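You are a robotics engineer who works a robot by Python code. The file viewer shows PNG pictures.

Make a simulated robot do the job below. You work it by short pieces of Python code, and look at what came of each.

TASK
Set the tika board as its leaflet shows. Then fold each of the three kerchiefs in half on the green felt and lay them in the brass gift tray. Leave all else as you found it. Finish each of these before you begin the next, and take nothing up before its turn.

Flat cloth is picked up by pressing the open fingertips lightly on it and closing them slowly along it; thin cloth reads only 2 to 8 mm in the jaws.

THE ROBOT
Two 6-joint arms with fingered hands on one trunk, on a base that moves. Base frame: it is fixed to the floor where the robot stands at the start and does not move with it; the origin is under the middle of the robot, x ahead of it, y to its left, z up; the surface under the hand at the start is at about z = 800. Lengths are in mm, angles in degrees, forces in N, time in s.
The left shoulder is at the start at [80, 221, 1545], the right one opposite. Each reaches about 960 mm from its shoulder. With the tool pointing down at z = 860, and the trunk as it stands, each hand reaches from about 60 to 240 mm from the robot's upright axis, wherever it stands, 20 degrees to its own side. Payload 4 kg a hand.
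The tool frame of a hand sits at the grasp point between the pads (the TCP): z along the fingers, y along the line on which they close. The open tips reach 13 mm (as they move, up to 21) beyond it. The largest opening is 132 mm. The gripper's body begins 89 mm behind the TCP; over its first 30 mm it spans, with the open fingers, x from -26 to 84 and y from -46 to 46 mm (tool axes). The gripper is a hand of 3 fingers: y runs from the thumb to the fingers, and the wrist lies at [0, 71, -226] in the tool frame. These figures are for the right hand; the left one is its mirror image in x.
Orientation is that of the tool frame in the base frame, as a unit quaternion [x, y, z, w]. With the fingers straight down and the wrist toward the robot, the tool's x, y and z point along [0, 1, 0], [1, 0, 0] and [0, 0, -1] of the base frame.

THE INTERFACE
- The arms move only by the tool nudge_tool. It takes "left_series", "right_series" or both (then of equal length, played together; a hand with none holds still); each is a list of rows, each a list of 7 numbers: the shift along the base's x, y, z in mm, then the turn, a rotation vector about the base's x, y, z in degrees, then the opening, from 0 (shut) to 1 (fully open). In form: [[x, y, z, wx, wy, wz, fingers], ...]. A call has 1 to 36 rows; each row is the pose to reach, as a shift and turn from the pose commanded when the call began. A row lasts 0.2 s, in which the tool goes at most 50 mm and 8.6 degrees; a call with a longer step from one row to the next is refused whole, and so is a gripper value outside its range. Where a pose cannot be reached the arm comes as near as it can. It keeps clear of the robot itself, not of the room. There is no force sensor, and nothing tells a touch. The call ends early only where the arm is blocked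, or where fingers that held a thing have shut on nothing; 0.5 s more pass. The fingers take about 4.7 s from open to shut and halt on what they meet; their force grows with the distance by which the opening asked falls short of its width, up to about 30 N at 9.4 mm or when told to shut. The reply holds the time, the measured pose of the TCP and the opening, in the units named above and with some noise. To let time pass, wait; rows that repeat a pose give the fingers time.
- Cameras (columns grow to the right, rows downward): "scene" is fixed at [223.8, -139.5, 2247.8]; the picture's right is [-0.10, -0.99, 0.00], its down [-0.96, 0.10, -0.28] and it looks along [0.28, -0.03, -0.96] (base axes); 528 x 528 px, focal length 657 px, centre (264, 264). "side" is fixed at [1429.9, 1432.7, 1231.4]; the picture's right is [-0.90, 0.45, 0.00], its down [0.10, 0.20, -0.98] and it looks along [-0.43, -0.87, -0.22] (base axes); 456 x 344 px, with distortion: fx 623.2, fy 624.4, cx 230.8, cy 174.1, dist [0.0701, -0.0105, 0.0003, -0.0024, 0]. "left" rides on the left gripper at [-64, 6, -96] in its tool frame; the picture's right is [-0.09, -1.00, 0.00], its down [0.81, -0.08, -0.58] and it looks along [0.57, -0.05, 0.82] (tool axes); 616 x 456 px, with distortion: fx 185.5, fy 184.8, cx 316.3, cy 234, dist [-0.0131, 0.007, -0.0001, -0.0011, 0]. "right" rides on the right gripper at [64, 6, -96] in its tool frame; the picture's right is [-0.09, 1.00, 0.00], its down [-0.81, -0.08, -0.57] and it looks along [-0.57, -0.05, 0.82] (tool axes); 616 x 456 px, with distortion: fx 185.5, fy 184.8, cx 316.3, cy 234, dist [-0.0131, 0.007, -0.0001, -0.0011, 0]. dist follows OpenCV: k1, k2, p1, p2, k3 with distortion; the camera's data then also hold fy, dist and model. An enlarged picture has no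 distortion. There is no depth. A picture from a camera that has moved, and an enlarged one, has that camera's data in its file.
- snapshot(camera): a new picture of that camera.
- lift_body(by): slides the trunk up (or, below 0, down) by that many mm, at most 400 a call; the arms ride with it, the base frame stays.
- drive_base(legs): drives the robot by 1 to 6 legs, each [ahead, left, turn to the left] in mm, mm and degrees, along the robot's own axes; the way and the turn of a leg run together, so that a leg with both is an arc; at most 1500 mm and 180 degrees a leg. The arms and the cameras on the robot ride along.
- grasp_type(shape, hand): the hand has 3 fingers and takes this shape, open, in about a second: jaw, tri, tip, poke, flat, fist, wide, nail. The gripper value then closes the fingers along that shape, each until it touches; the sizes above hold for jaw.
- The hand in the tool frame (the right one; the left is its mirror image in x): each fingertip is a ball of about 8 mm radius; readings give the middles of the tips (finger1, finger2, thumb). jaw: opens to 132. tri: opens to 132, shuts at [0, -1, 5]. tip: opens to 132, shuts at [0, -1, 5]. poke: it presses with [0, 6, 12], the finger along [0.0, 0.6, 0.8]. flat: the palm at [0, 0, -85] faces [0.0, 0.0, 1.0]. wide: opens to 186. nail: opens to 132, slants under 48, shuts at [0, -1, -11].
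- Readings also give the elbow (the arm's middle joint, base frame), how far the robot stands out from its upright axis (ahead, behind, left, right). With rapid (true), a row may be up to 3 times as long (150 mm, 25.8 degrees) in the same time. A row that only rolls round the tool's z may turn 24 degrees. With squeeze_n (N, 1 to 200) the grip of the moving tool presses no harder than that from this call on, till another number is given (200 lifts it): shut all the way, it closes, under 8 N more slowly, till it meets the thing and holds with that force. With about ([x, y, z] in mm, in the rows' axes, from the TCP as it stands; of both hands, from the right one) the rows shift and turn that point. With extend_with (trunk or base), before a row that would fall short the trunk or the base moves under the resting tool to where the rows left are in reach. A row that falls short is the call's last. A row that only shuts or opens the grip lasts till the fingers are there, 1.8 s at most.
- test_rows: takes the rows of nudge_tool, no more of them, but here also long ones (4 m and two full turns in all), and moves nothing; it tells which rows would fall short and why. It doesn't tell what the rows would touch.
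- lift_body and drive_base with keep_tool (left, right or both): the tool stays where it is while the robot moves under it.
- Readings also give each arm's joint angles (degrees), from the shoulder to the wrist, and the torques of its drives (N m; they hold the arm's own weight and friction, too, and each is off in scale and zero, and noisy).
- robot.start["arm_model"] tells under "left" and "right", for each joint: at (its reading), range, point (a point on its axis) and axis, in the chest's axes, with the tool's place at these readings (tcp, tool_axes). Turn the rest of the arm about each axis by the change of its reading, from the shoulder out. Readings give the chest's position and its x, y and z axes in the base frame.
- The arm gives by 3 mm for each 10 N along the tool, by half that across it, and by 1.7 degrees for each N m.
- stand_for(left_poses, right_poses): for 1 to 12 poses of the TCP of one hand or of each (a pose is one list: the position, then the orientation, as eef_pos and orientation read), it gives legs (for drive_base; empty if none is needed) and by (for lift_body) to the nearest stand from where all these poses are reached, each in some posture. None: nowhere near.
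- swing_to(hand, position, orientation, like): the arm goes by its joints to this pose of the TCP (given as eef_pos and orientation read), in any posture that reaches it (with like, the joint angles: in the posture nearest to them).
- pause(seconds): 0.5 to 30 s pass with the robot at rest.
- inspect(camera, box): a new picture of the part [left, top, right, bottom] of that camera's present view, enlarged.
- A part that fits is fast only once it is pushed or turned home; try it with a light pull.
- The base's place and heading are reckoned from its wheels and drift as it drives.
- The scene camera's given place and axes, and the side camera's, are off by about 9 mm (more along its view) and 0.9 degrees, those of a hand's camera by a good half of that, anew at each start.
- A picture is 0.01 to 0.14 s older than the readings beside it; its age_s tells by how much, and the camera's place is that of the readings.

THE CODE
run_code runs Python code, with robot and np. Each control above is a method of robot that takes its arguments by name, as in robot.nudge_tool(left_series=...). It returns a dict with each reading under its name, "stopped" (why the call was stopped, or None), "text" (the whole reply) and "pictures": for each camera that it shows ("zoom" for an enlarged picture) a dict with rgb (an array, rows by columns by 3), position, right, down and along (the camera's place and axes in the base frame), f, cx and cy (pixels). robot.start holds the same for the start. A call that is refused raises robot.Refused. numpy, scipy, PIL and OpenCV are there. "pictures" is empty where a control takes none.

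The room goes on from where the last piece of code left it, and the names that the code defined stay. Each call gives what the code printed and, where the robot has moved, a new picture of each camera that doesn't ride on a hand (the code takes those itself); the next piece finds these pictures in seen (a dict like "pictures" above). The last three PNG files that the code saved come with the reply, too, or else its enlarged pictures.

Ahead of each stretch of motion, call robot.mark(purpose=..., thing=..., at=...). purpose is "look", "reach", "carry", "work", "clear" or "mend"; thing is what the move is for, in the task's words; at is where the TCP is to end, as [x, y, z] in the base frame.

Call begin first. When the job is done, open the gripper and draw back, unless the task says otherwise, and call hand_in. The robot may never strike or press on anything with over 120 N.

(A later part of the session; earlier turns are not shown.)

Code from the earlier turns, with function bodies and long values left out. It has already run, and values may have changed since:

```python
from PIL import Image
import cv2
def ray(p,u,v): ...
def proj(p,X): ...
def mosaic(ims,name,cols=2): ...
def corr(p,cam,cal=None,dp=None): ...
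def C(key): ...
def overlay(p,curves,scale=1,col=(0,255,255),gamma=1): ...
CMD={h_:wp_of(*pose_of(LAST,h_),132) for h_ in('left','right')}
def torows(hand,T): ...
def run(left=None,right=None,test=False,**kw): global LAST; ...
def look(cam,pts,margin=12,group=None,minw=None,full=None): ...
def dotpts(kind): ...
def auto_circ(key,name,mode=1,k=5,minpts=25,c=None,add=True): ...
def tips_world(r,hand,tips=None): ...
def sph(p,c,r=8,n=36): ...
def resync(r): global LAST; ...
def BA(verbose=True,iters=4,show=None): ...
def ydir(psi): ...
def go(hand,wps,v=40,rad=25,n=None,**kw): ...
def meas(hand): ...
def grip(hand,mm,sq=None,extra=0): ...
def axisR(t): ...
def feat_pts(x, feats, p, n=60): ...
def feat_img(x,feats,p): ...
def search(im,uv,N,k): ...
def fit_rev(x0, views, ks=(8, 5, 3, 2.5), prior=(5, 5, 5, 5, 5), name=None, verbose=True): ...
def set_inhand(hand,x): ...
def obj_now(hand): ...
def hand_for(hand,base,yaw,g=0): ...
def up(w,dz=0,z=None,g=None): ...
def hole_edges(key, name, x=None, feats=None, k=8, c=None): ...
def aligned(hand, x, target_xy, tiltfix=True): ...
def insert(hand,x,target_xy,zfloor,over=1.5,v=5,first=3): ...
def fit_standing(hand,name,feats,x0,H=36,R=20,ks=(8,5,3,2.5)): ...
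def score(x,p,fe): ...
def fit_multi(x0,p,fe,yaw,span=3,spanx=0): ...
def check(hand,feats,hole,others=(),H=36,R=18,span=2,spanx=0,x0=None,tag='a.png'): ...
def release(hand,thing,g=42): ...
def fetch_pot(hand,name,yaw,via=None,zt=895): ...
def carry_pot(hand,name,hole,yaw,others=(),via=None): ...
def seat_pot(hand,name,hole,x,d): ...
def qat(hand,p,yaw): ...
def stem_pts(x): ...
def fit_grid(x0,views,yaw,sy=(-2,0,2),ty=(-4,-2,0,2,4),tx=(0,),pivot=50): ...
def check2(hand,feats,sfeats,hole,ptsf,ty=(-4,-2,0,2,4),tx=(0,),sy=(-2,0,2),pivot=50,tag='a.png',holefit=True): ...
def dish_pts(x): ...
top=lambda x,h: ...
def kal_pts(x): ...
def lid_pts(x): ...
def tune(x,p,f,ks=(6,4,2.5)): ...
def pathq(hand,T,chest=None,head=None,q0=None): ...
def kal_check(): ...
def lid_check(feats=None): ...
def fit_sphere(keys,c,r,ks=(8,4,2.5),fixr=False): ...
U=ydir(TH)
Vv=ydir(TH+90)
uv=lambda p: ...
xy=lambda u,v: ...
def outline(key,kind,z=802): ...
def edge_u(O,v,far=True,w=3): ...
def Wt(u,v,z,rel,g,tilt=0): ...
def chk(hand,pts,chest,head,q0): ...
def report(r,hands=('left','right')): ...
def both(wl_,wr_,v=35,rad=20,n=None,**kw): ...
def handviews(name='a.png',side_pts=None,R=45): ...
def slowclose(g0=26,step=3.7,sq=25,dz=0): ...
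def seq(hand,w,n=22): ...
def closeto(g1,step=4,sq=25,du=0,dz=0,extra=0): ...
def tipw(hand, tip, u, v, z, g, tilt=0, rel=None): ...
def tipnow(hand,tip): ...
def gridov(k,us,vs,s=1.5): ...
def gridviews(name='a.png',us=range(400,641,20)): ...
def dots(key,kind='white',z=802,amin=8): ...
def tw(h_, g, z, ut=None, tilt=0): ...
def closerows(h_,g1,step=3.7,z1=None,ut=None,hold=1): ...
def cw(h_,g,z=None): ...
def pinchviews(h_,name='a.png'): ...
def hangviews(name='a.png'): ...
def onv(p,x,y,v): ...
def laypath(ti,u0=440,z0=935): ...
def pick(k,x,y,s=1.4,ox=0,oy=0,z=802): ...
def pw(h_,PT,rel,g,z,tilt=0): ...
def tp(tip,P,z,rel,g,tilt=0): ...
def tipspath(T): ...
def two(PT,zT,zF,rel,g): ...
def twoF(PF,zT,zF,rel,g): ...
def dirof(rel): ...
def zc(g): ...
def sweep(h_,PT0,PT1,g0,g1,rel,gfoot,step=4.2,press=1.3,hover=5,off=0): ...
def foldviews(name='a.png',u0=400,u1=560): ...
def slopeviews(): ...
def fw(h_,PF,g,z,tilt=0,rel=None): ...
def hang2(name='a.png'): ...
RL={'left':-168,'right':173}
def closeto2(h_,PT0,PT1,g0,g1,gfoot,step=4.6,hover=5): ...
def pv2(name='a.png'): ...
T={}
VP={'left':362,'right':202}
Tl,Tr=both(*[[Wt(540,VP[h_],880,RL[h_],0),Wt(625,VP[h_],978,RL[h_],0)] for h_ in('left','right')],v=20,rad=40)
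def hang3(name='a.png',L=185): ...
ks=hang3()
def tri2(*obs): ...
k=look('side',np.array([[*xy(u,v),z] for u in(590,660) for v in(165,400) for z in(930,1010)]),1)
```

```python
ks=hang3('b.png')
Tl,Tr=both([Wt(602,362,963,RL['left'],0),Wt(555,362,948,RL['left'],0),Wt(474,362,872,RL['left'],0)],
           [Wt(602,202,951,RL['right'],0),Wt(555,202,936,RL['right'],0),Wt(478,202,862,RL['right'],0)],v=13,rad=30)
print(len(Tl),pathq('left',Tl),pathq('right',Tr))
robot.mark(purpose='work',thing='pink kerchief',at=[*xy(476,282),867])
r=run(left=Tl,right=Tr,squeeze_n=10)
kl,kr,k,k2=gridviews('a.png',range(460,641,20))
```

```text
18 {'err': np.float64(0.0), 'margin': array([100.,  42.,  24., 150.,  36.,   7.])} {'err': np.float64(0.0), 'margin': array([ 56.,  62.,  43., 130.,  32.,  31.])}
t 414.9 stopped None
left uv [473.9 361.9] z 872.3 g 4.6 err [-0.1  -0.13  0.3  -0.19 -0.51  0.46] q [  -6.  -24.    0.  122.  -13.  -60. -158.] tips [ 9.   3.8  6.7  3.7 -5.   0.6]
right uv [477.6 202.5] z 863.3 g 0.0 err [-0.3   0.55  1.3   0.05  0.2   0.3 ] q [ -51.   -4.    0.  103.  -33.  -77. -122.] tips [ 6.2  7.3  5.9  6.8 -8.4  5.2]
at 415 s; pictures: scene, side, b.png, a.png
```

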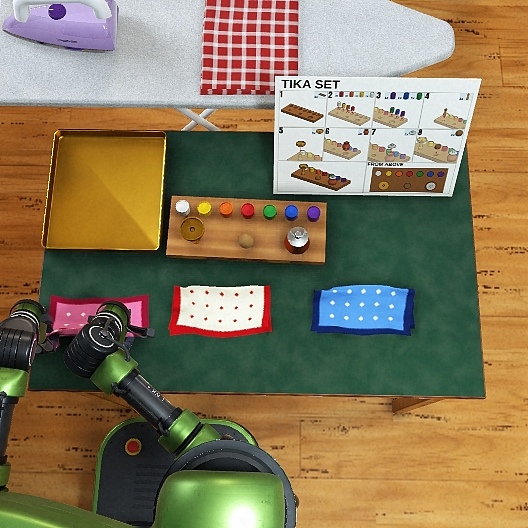

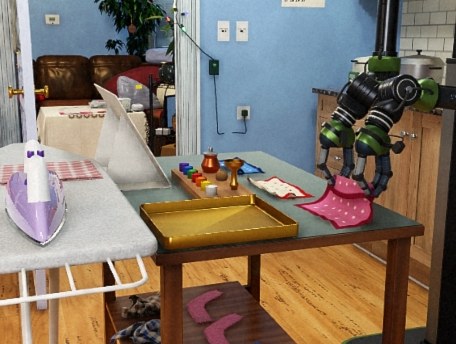

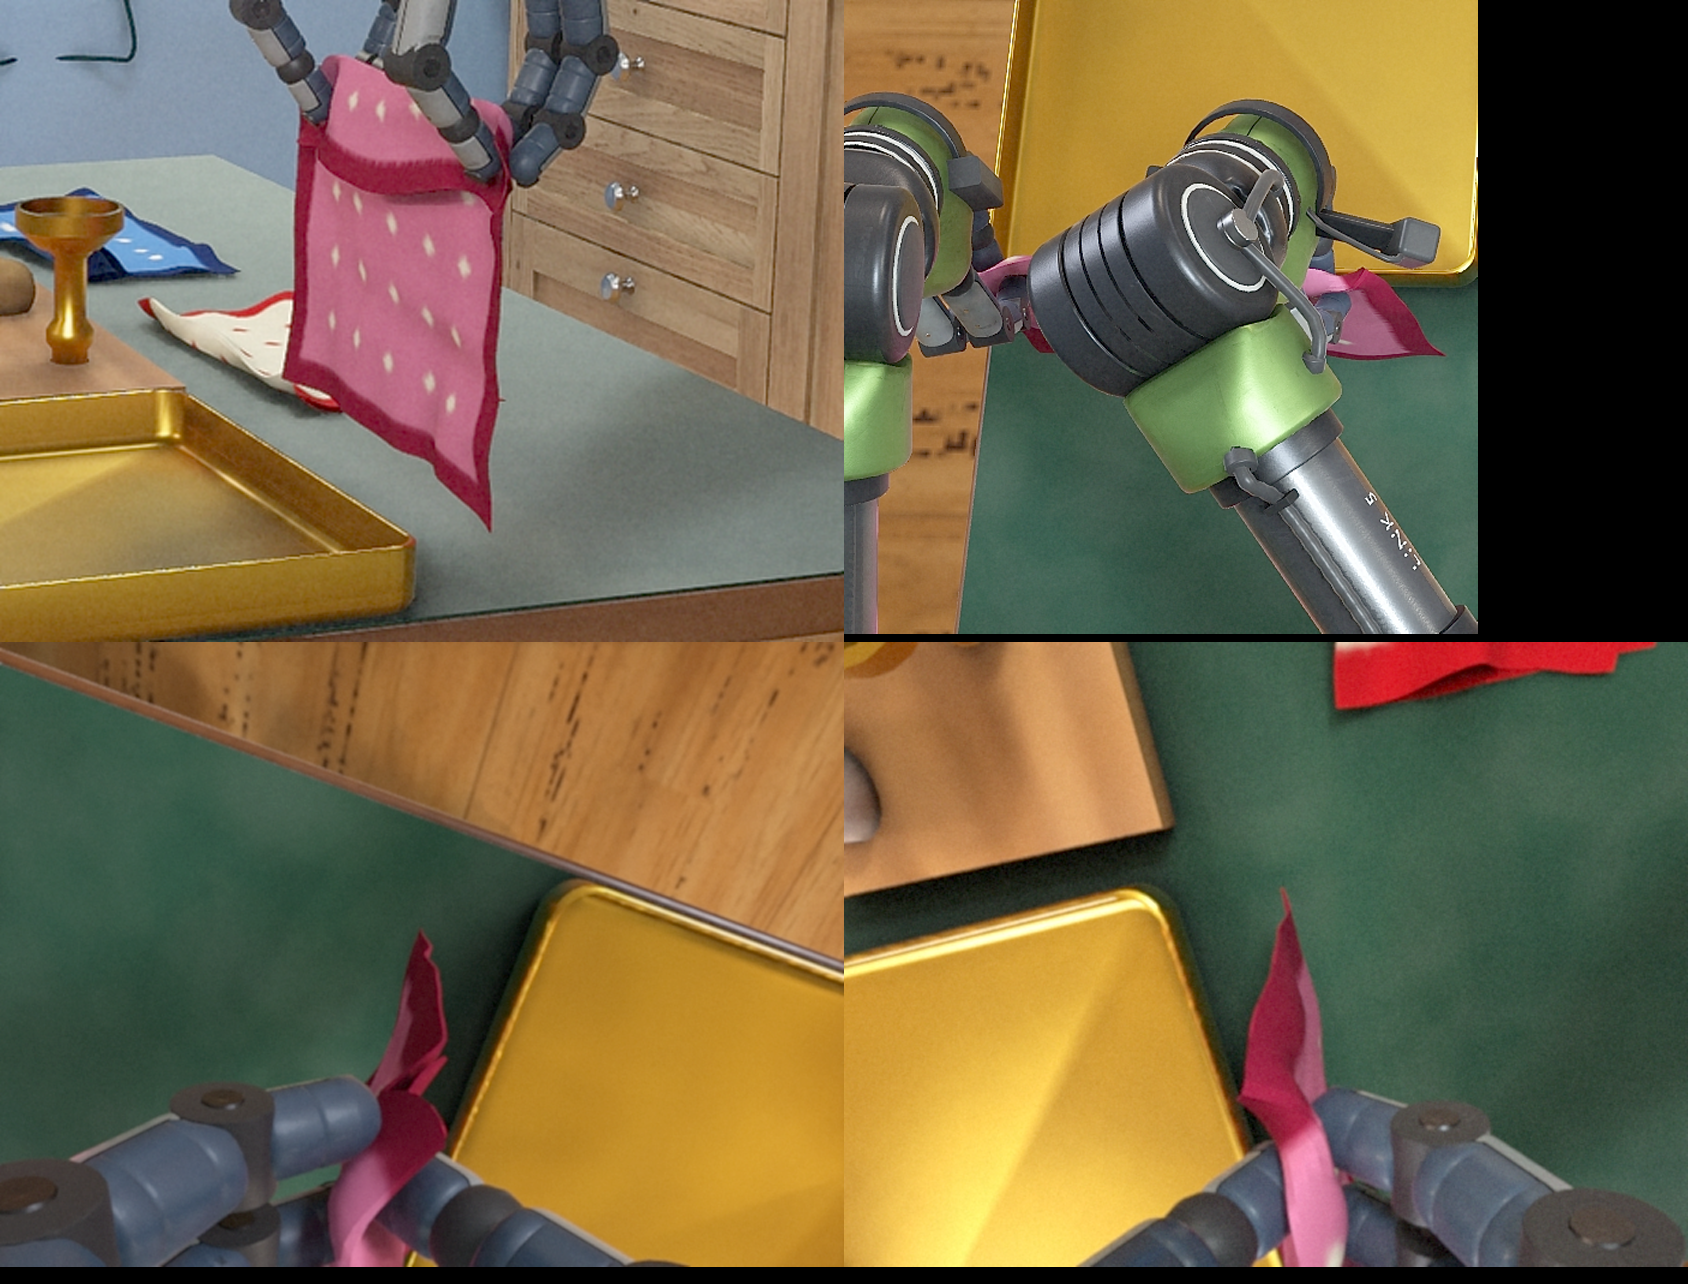

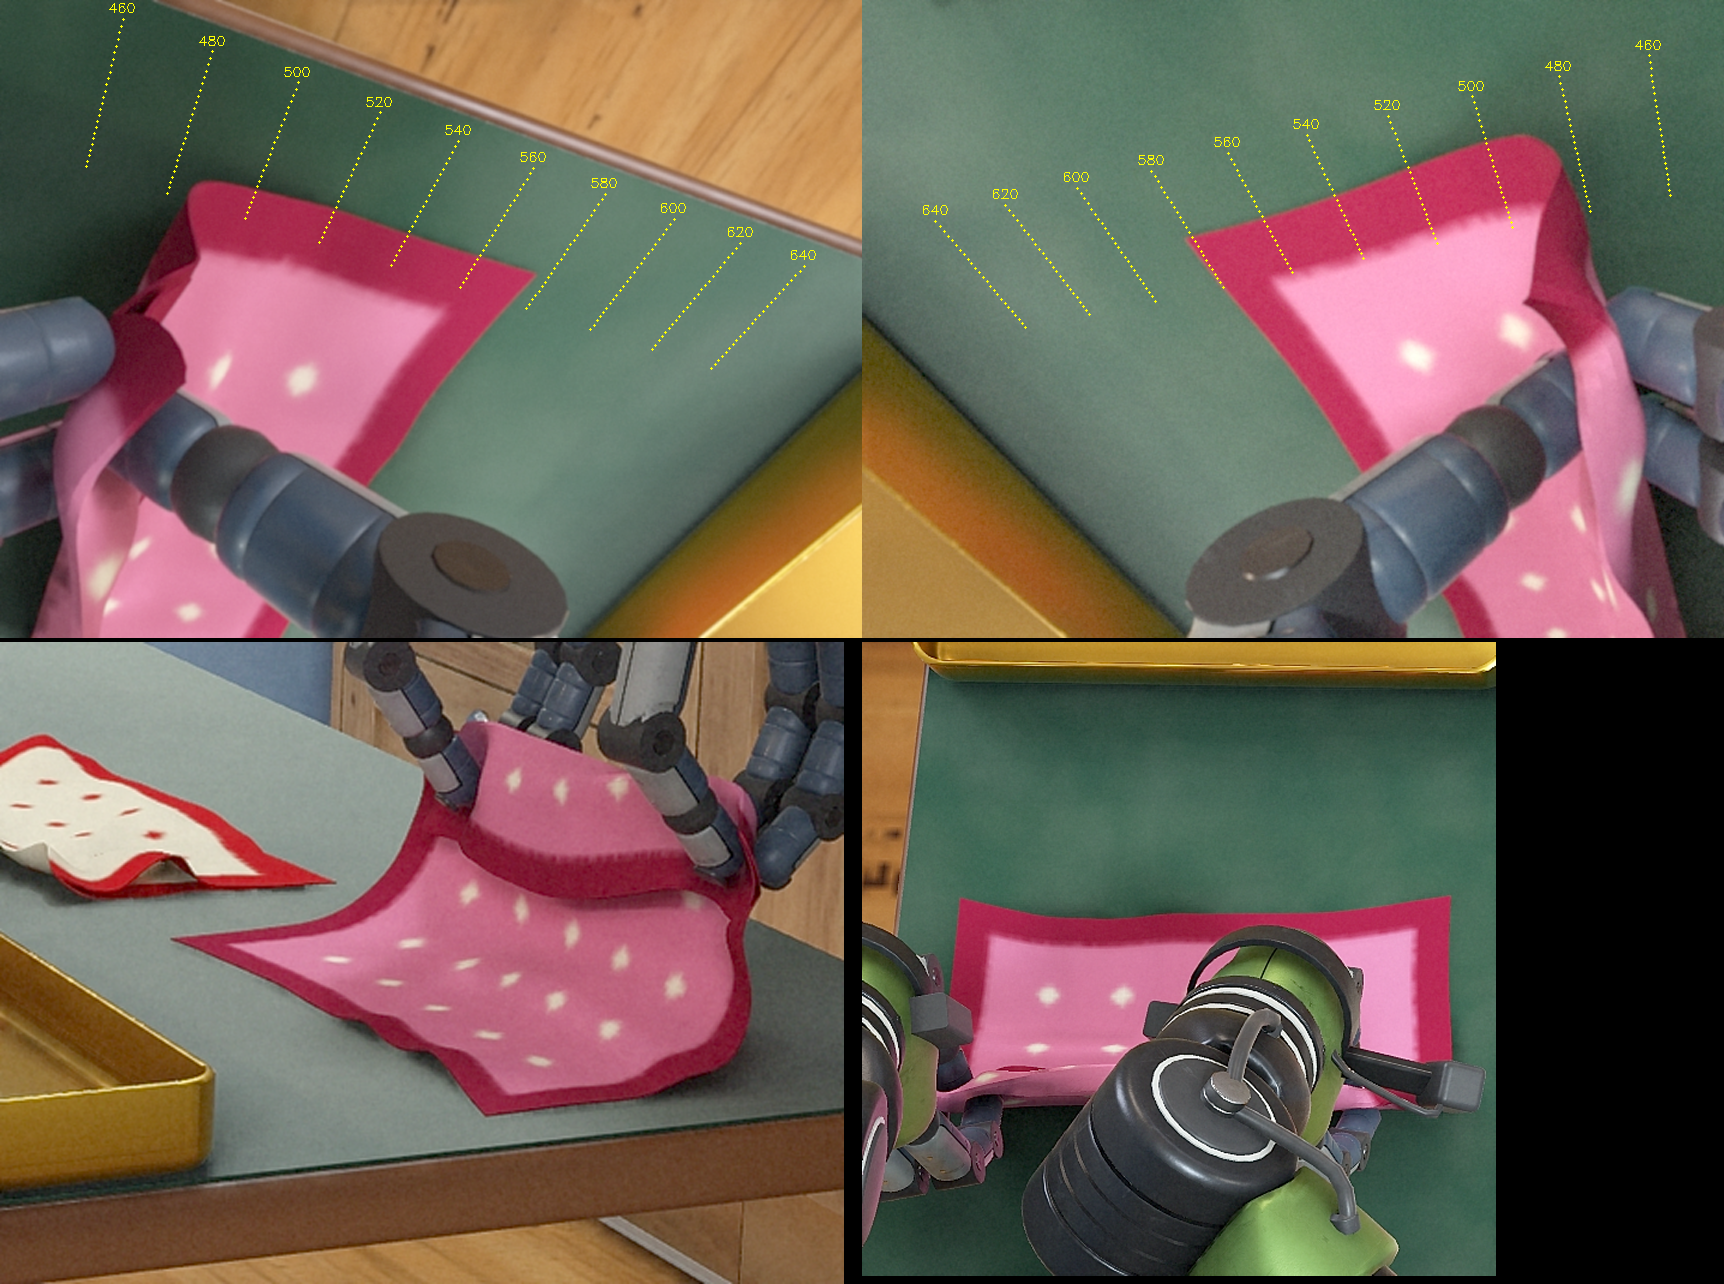

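```python
print(pick(kl,535,274),pick(kr,1187,239,ox=862),pick(kl,301,380),pick(kr,1416,355,ox=862))
for nm,pts in dict(mid=[(336,191),(358,203),(393,223),(430,245),(464,266)],r2=[(335,256),(362,272),(394,294),(430,318),(455,338)],r1=[(333,322),(361,340),(391,360),(428,383),(451,403)]).items():
    print(nm,[onv(C(ks[0]),x/1.85,y/1.85,v).tolist() for (x,y),v in zip(pts,(207,243,279,315,351))])
print(onv(C(ks[0]),490/1.85,532/1.85,393),onv(C(ks[0]),284/1.85,378/1.85,164))
```

```text
[576.3 393.5] [581.6 172.5] [532.5 348.2] [537.8 215.8]
mid [[626.4, 207.0, 934.1], [631.8, 243.0, 935.6], [631.3, 279.0, 933.4], [630.6, 315.0, 930.8], [632.2, 351.0, 929.1]]
r2 [[626.1, 207.0, 903.6], [628.9, 243.0, 903.7], [629.8, 279.0, 901.4], [629.5, 315.0, 898.5], [635.2, 351.0, 898.3]]
r1 [[626.2, 207.0, 872.3], [628.5, 243.0, 872.2], [630.3, 279.0, 871.4], [629.5, 315.0, 869.6], [636.1, 351.0, 870.1]]
[637.2 393.  825.5] [631.5 164.  835.6]
at 415 s; pictures: none, as the robot has not moved
```

```python
p0=corr(robot.start['pictures']['scene'],'scene')
us=np.arange(370,645,.33);vs=np.arange(425,145,-.33)
UU,VV=np.meshgrid(us[::-1],vs,indexing='ij');P=np.c_[UU.ravel()[:,None]*U+VV.ravel()[:,None]*Vv,np.full(UU.size,802.5)]
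q=proj(p0,P).reshape(*UU.shape,2).astype(np.float32);im=cv2.remap(p0['rgb'],q[...,0],q[...,1],cv2.INTER_CUBIC)
g=cv2.GaussianBlur(im[...,1].astype(float),(0,0),5)
from scipy import ndimage as ndi
mx=(g==ndi.maximum_filter(g,41))&(g>120)
print([(round(UU[i,j]),round(VV[i,j])) for i,j in zip(*np.nonzero(mx))])
m=(im[...,0].astype(int)>im[...,1].astype(int)+30)&(im[...,2]>im[...,1])
for v in(200,280,360):
    j=np.argmin(abs(vs-v));ii=np.nonzero(m[:,j])[0];print(v,UU[ii.min(),j],UU[ii.max(),j])
i=np.argmin(abs(us[::-1]-500));jj=np.nonzero(m[i])[0];print(VV[i,jj.min()],VV[i,jj.max()])
Image.fromarray(im).save('a.png')
```

```text
[(645, 384), (644, 410), (632, 358), (611, 265), (611, 287), (611, 276), (609, 242), (607, 226), (606, 323), (605, 205), (605, 216), (603, 189), (598, 262), (595, 193), (592, 280), (591, 246), (588, 314), (587, 212), (586, 187), (581, 333), (574, 357), (573, 294), (563, 425), (560, 243), (560, 277), (560, 260), (558, 226), (558, 184), (557, 311), (556, 209), (553, 348), (550, 326), (546, 422), (543, 413), (543, 230), (543, 182), (532, 182), (531, 304), (529, 243), (528, 277), (526, 208), (523, 348), (520, 307), (519, 369), (511, 425), (506, 226), (504, 182), (498, 245), (496, 280), (495, 210), (494, 315), (493, 350), (492, 262), (483, 367), (477, 185), (466, 248), (464, 213), (464, 282), (462, 316), (462, 350), (462, 187), (459, 332), (455, 391), (451, 247), (451, 229), (447, 202), (444, 326), (440, 369), (440, 189), (434, 248), (433, 214), (432, 282), (432, 349), (432, 315), (429, 365), (427, 401), (423, 231), (414, 271), (413, 351), (413, 328), (413, 314), (412, 361), (412, 188), (395, 397), (394, 414), (383, 394), (373, 390)]
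200 623.1099999999878 395.4099999999988
280 629.7099999999875 394.7499999999988
360 578.5599999999899 394.7499999999988
366.5900000000028 161.6600000000127
at 415 s; pictures: a.png
```

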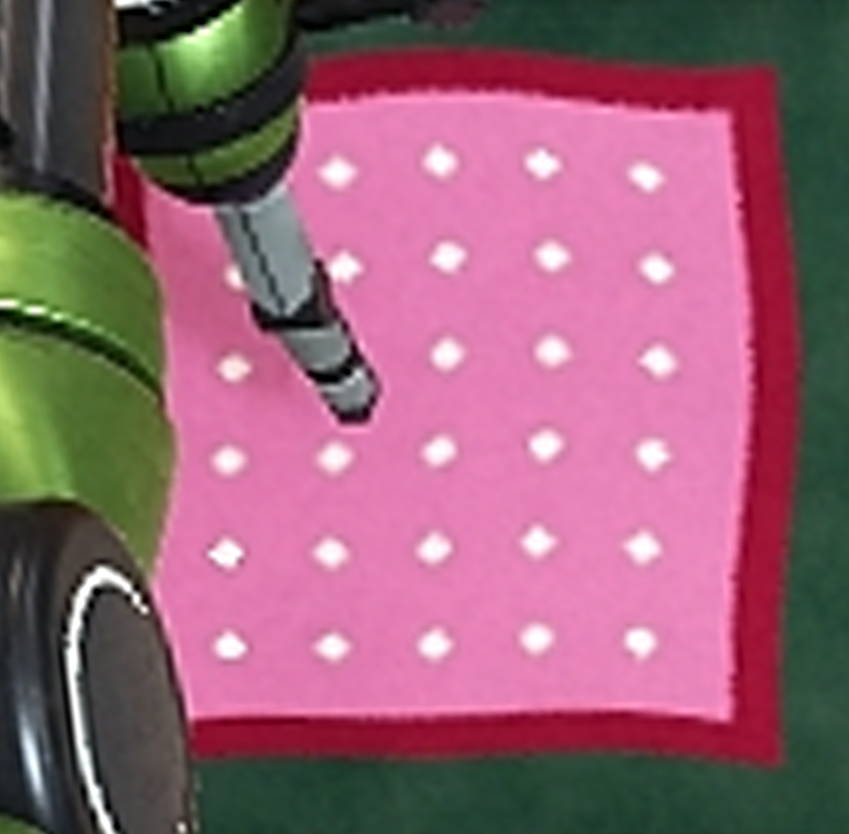

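```python
Tl,Tr=both([Wt(505,361,842,RL['left'],0),Wt(489,361,820,RL['left'],0)],
           [Wt(507,203,842,RL['right'],0),Wt(491,203,820,RL['right'],0)],v=10,rad=10)
robot.mark(purpose='work',thing='pink kerchief',at=[*xy(490,282),820])
r=run(left=Tl,right=Tr,squeeze_n=10)
kl,kr,k,k2=foldviews('a.png',440,600)
```

```text
t 417.5 stopped None
left uv [488.7 360.4] z 820.1 g 4.6 err [-0.38 -0.58  0.1  -0.19 -0.43  0.55] q [  -6.  -22.    0.  111.  -14.  -52. -156.] tips [ 9.   3.8  7.6  3.5 -5.   0.6]
right uv [490.3 202.8] z 820.8 g 0.0 err [-0.73 -0.13  0.8   0.05  0.13  0.39] q [ -50.   -2.    0.   94.  -34.  -70. -119.] tips [ 6.2  7.3  5.9  6.8 -8.4  5.2]
at 417 s; pictures: scene, side, a.png
```

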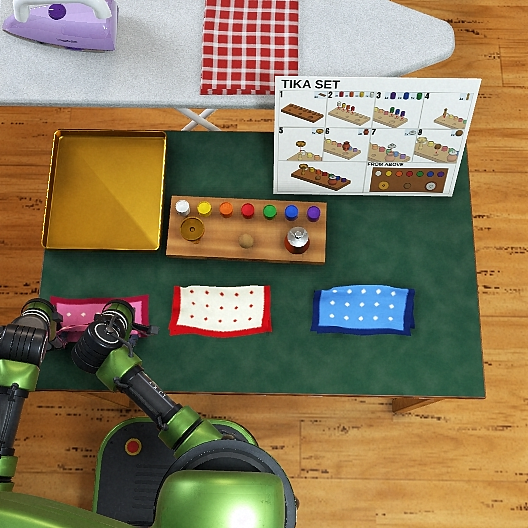

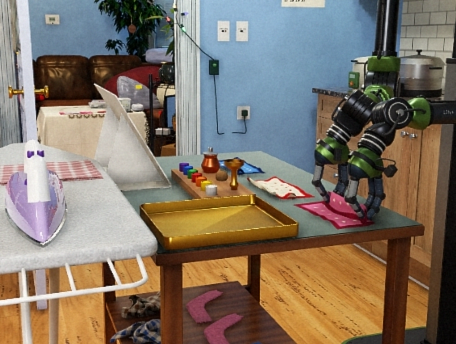

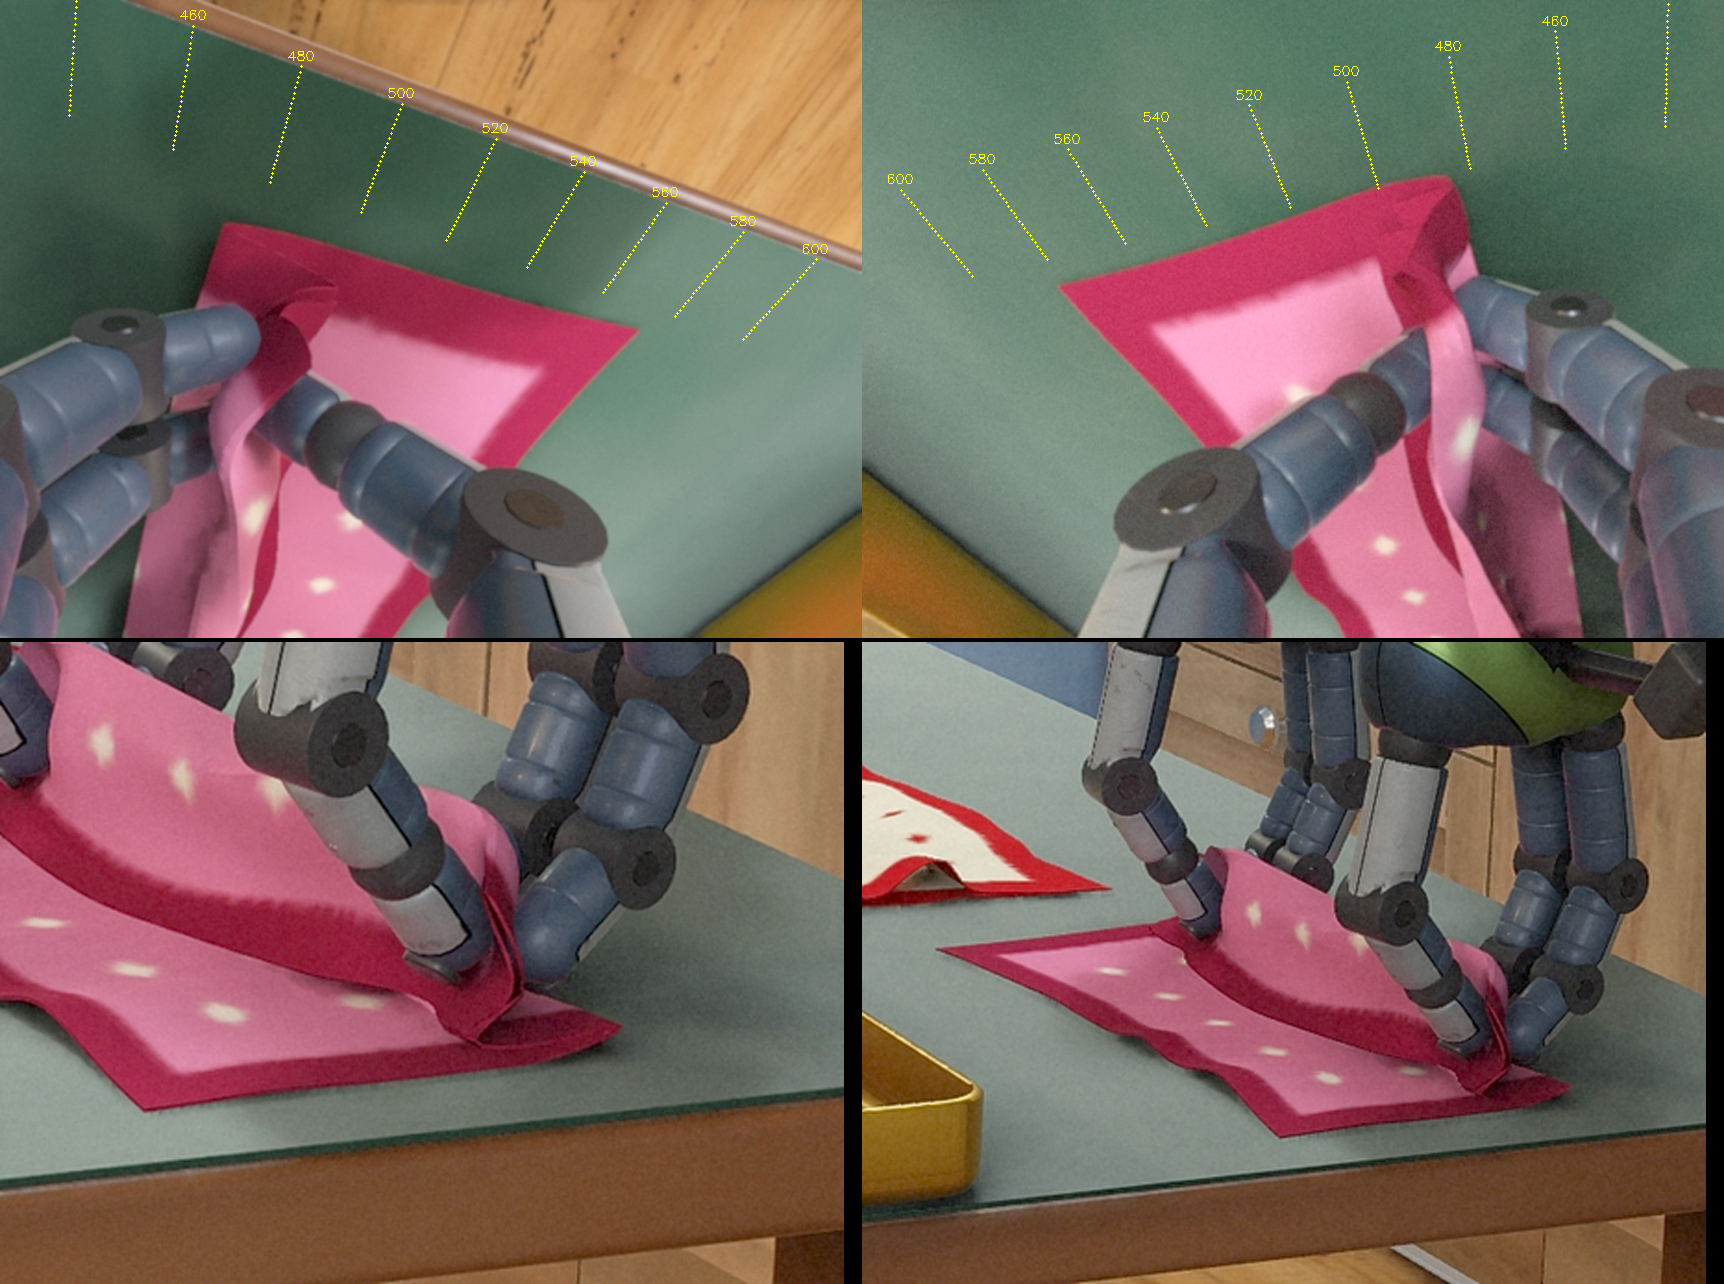

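```python
T={}
for h_,du in(('left',-5),('right',-10)):
    w=CMD[h_].copy();a=w.copy();a[:2]+=U*du/2;b=w.copy();b[:2]+=U*du;rows=[a,b]
    d=dirof(RL[h_]);D=U*d[0]+Vv*d[1]   # thumb -> fingers direction
    for g in np.arange(6,49,6):
        c=b.copy();c[6]=g;c[:2]+=U*(g/2);rows.append(c)
    T[h_]=np.array(rows)
print(tipspath(T['left'])[[1,-1]].round(1))
robot.mark(purpose='clear',thing='pink kerchief',at=[*xy(507,282),820])
r=run(left=T['left'],right=T['right'],squeeze_n=10)
kl,kr,k,k2=foldviews('a.png',440,600)
```

```text
[[476.2 359.3 815.  492.8 362.9 815.9]
 [476.7 354.3 815.  540.3 367.9 815.9]]
t 419.9 stopped None
left uv [507.8 360.5] z 819.9 g 47.1 err [-0.25 -0.47 -0.1  -0.19 -0.43  0.55] q [  -6.  -19.    0.  109.  -14.  -53. -157.] tips [ 31.7   5.9  32.    5.6 -32.7   3.9]
right uv [504.4 202.6] z 820.8 g 47.9 err [-0.64 -0.29  0.8   0.05  0.13  0.39] q [ -48.   -1.    0.   93.  -34.  -70. -120.] tips [ 32.    5.3  31.2   5.6 -33.4   4.3]
at 420 s; pictures: scene, side, a.png
```

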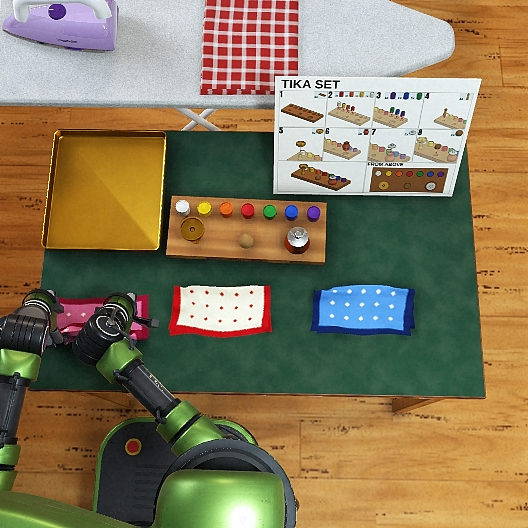

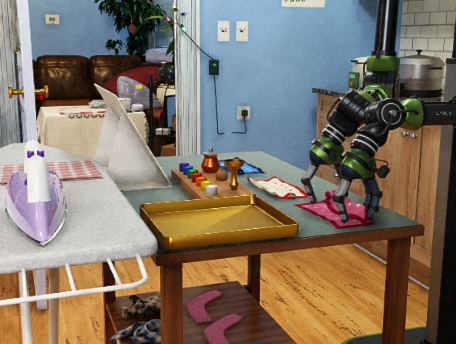

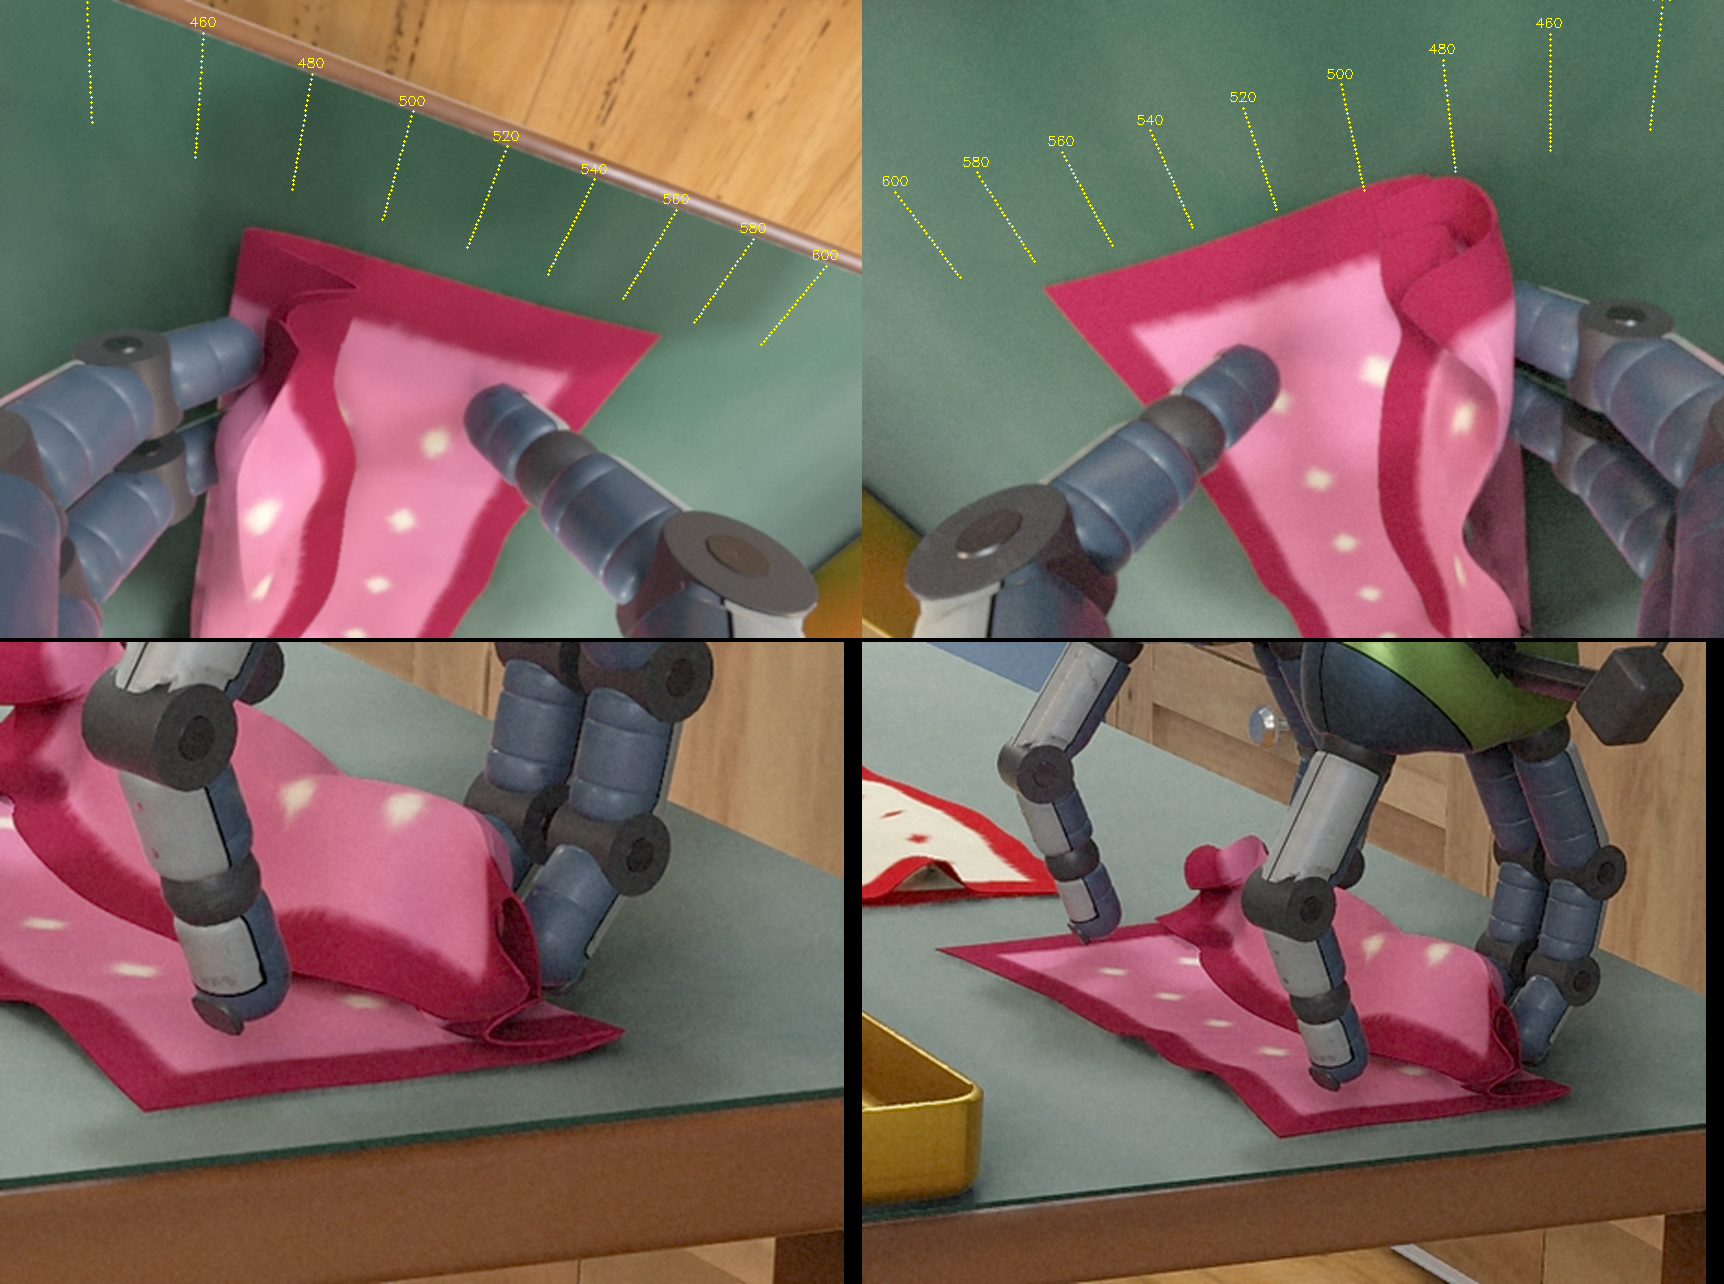

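```python
def Fp(h_,u,z,g,tilt,v=None):
    v=tipspath([CMD[h_]])[0][1] if v is None else v
    return tp('F',(u,v),z,RL[h_],g,tilt)
Tl,Tr=both([Fp('left',468,828,48,3),Fp('left',484,826,48,4),Fp('left',497,817,48,5)],
           [Fp('right',465,828,48,3),Fp('right',484,826,48,4),Fp('right',499,817,48,5)],v=8,rad=5)
print(tipspath(Tl).round(0))
robot.mark(purpose='work',thing='pink kerchief',at=[*xy(530,282),824])
r=run(left=Tl,right=Tr,squeeze_n=10)
kl,kr,k,k2=foldviews('a.png',440,600)
```

```text
[[476. 354. 816. 540. 368. 817.]
 [475. 354. 818. 538. 368. 820.]
 [472. 354. 822. 535. 368. 825.]
 [470. 354. 827. 534. 368. 832.]
 [477. 354. 827. 540. 368. 832.]
 [483. 354. 826. 546. 368. 831.]
 [489. 354. 823. 552. 368. 828.]
 [493. 354. 819. 557. 368. 826.]
 [496. 354. 818. 559. 368. 824.]
 [497. 354. 817. 560. 368. 824.]]
t 422.5 stopped None
left uv [527.5 360.7] z 825.6 g 47.4 err [-0.26 -0.15  0.83 -0.11 -0.51  0.68] q [  -7.  -19.    0.  109.  -17.  -49. -154.] tips [ 31.7   5.9  32.    5.6 -32.7   3.9]
right uv [529.7 203. ] z 825.6 g 48.1 err [-0.48 -0.02  0.83  0.12  0.15  0.25] q [ -48.    0.    0.   91.  -38.  -66. -118.] tips [ 32.    5.3  31.2   5.6 -33.4   4.3]
at 422 s; pictures: scene, side, a.png
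```

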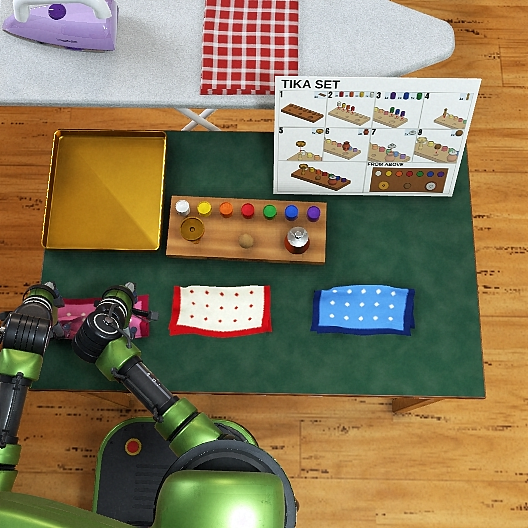

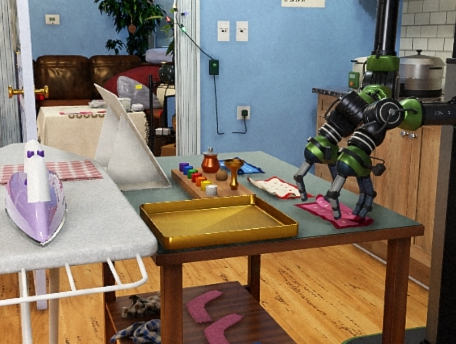

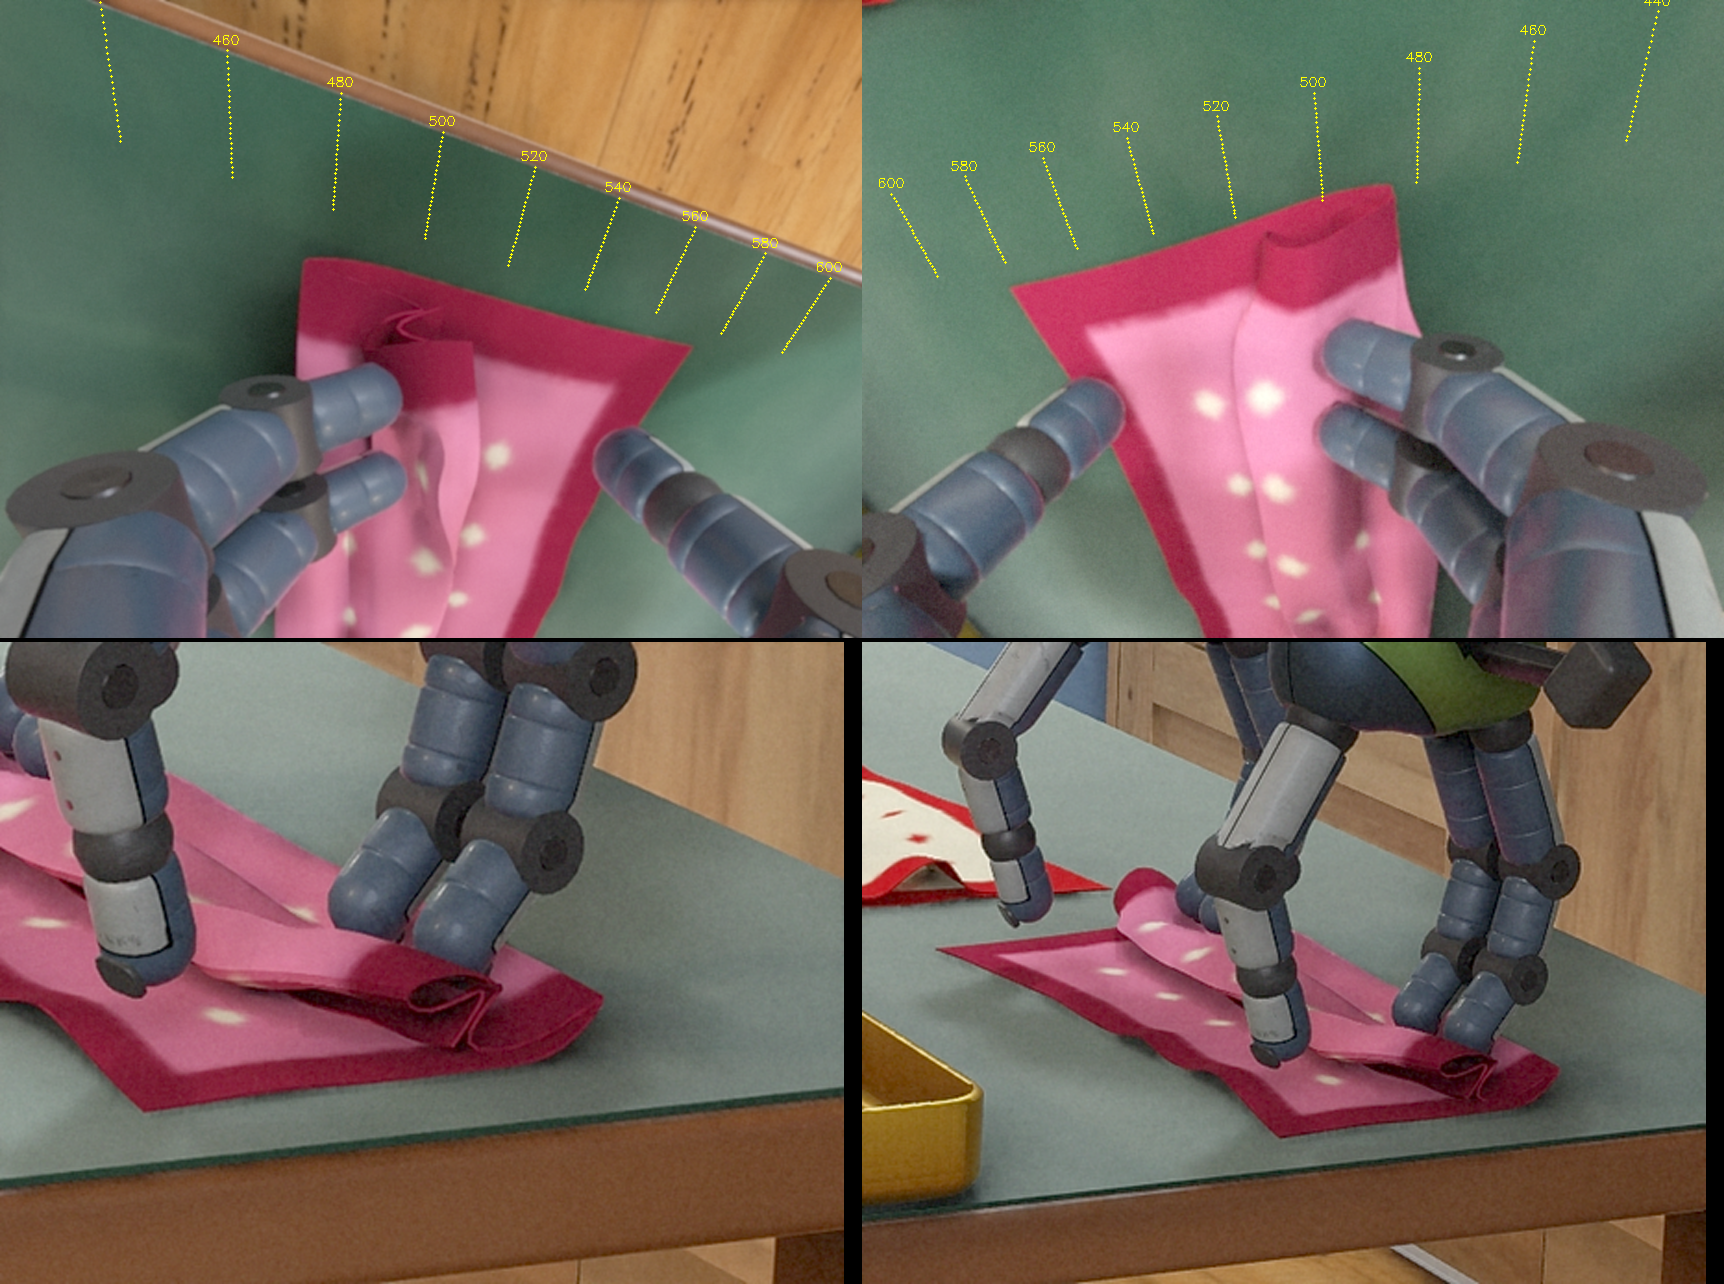

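```python
RL['right']=179
def Tp(h_,u,v,z,g,tilt=0): return tp('T',(u,v),z,RL[h_],g,tilt)
a=CMD['left'].copy();a[2]+=18;a[:2]-=U*8;b=CMD['right'].copy();b[2]+=20;b[:2]-=U*8
Tl,Tr=both([a,Tp('left',499,362,842,44,0)],[b,Tp('right',505,204,844,44,0)],v=16,rad=10)
print(pathq('left',Tl),pathq('right',Tr))
robot.mark(purpose='reach',thing='pink kerchief',at=[*xy(490,282),815])
r=run(left=Tl,right=Tr,squeeze_n=10)
kl,kr,k,k2=foldviews('a.png',440,600)
```

```text
{'err': np.float64(0.0), 'margin': array([ 98.,  41.,  30., 146.,  59.,  18.])} {'err': np.float64(0.0), 'margin': array([ 56.,  61.,  46., 126.,  43.,  47.])}
t 424.5 stopped None
left uv [469.1 355.4] z 846.3 g 44.2 err [ 0.44 -0.25  0.2  -0.11 -0.01  0.16] q [  -9.  -25.    0.  118.  -16.  -56. -154.] tips [ 31.2   6.6  29.9   4.5 -31.1   3.8]
right uv [473.5 204.5] z 849.1 g 44.2 err [-0.53  0.06  1.    0.16  0.01  0.16] q [ -51.   -5.    0.  101.  -32.  -72. -125.] tips [ 29.5   5.   29.7   4.7 -31.5   3.7]
at 424 s; pictures: scene, side, a.png
```

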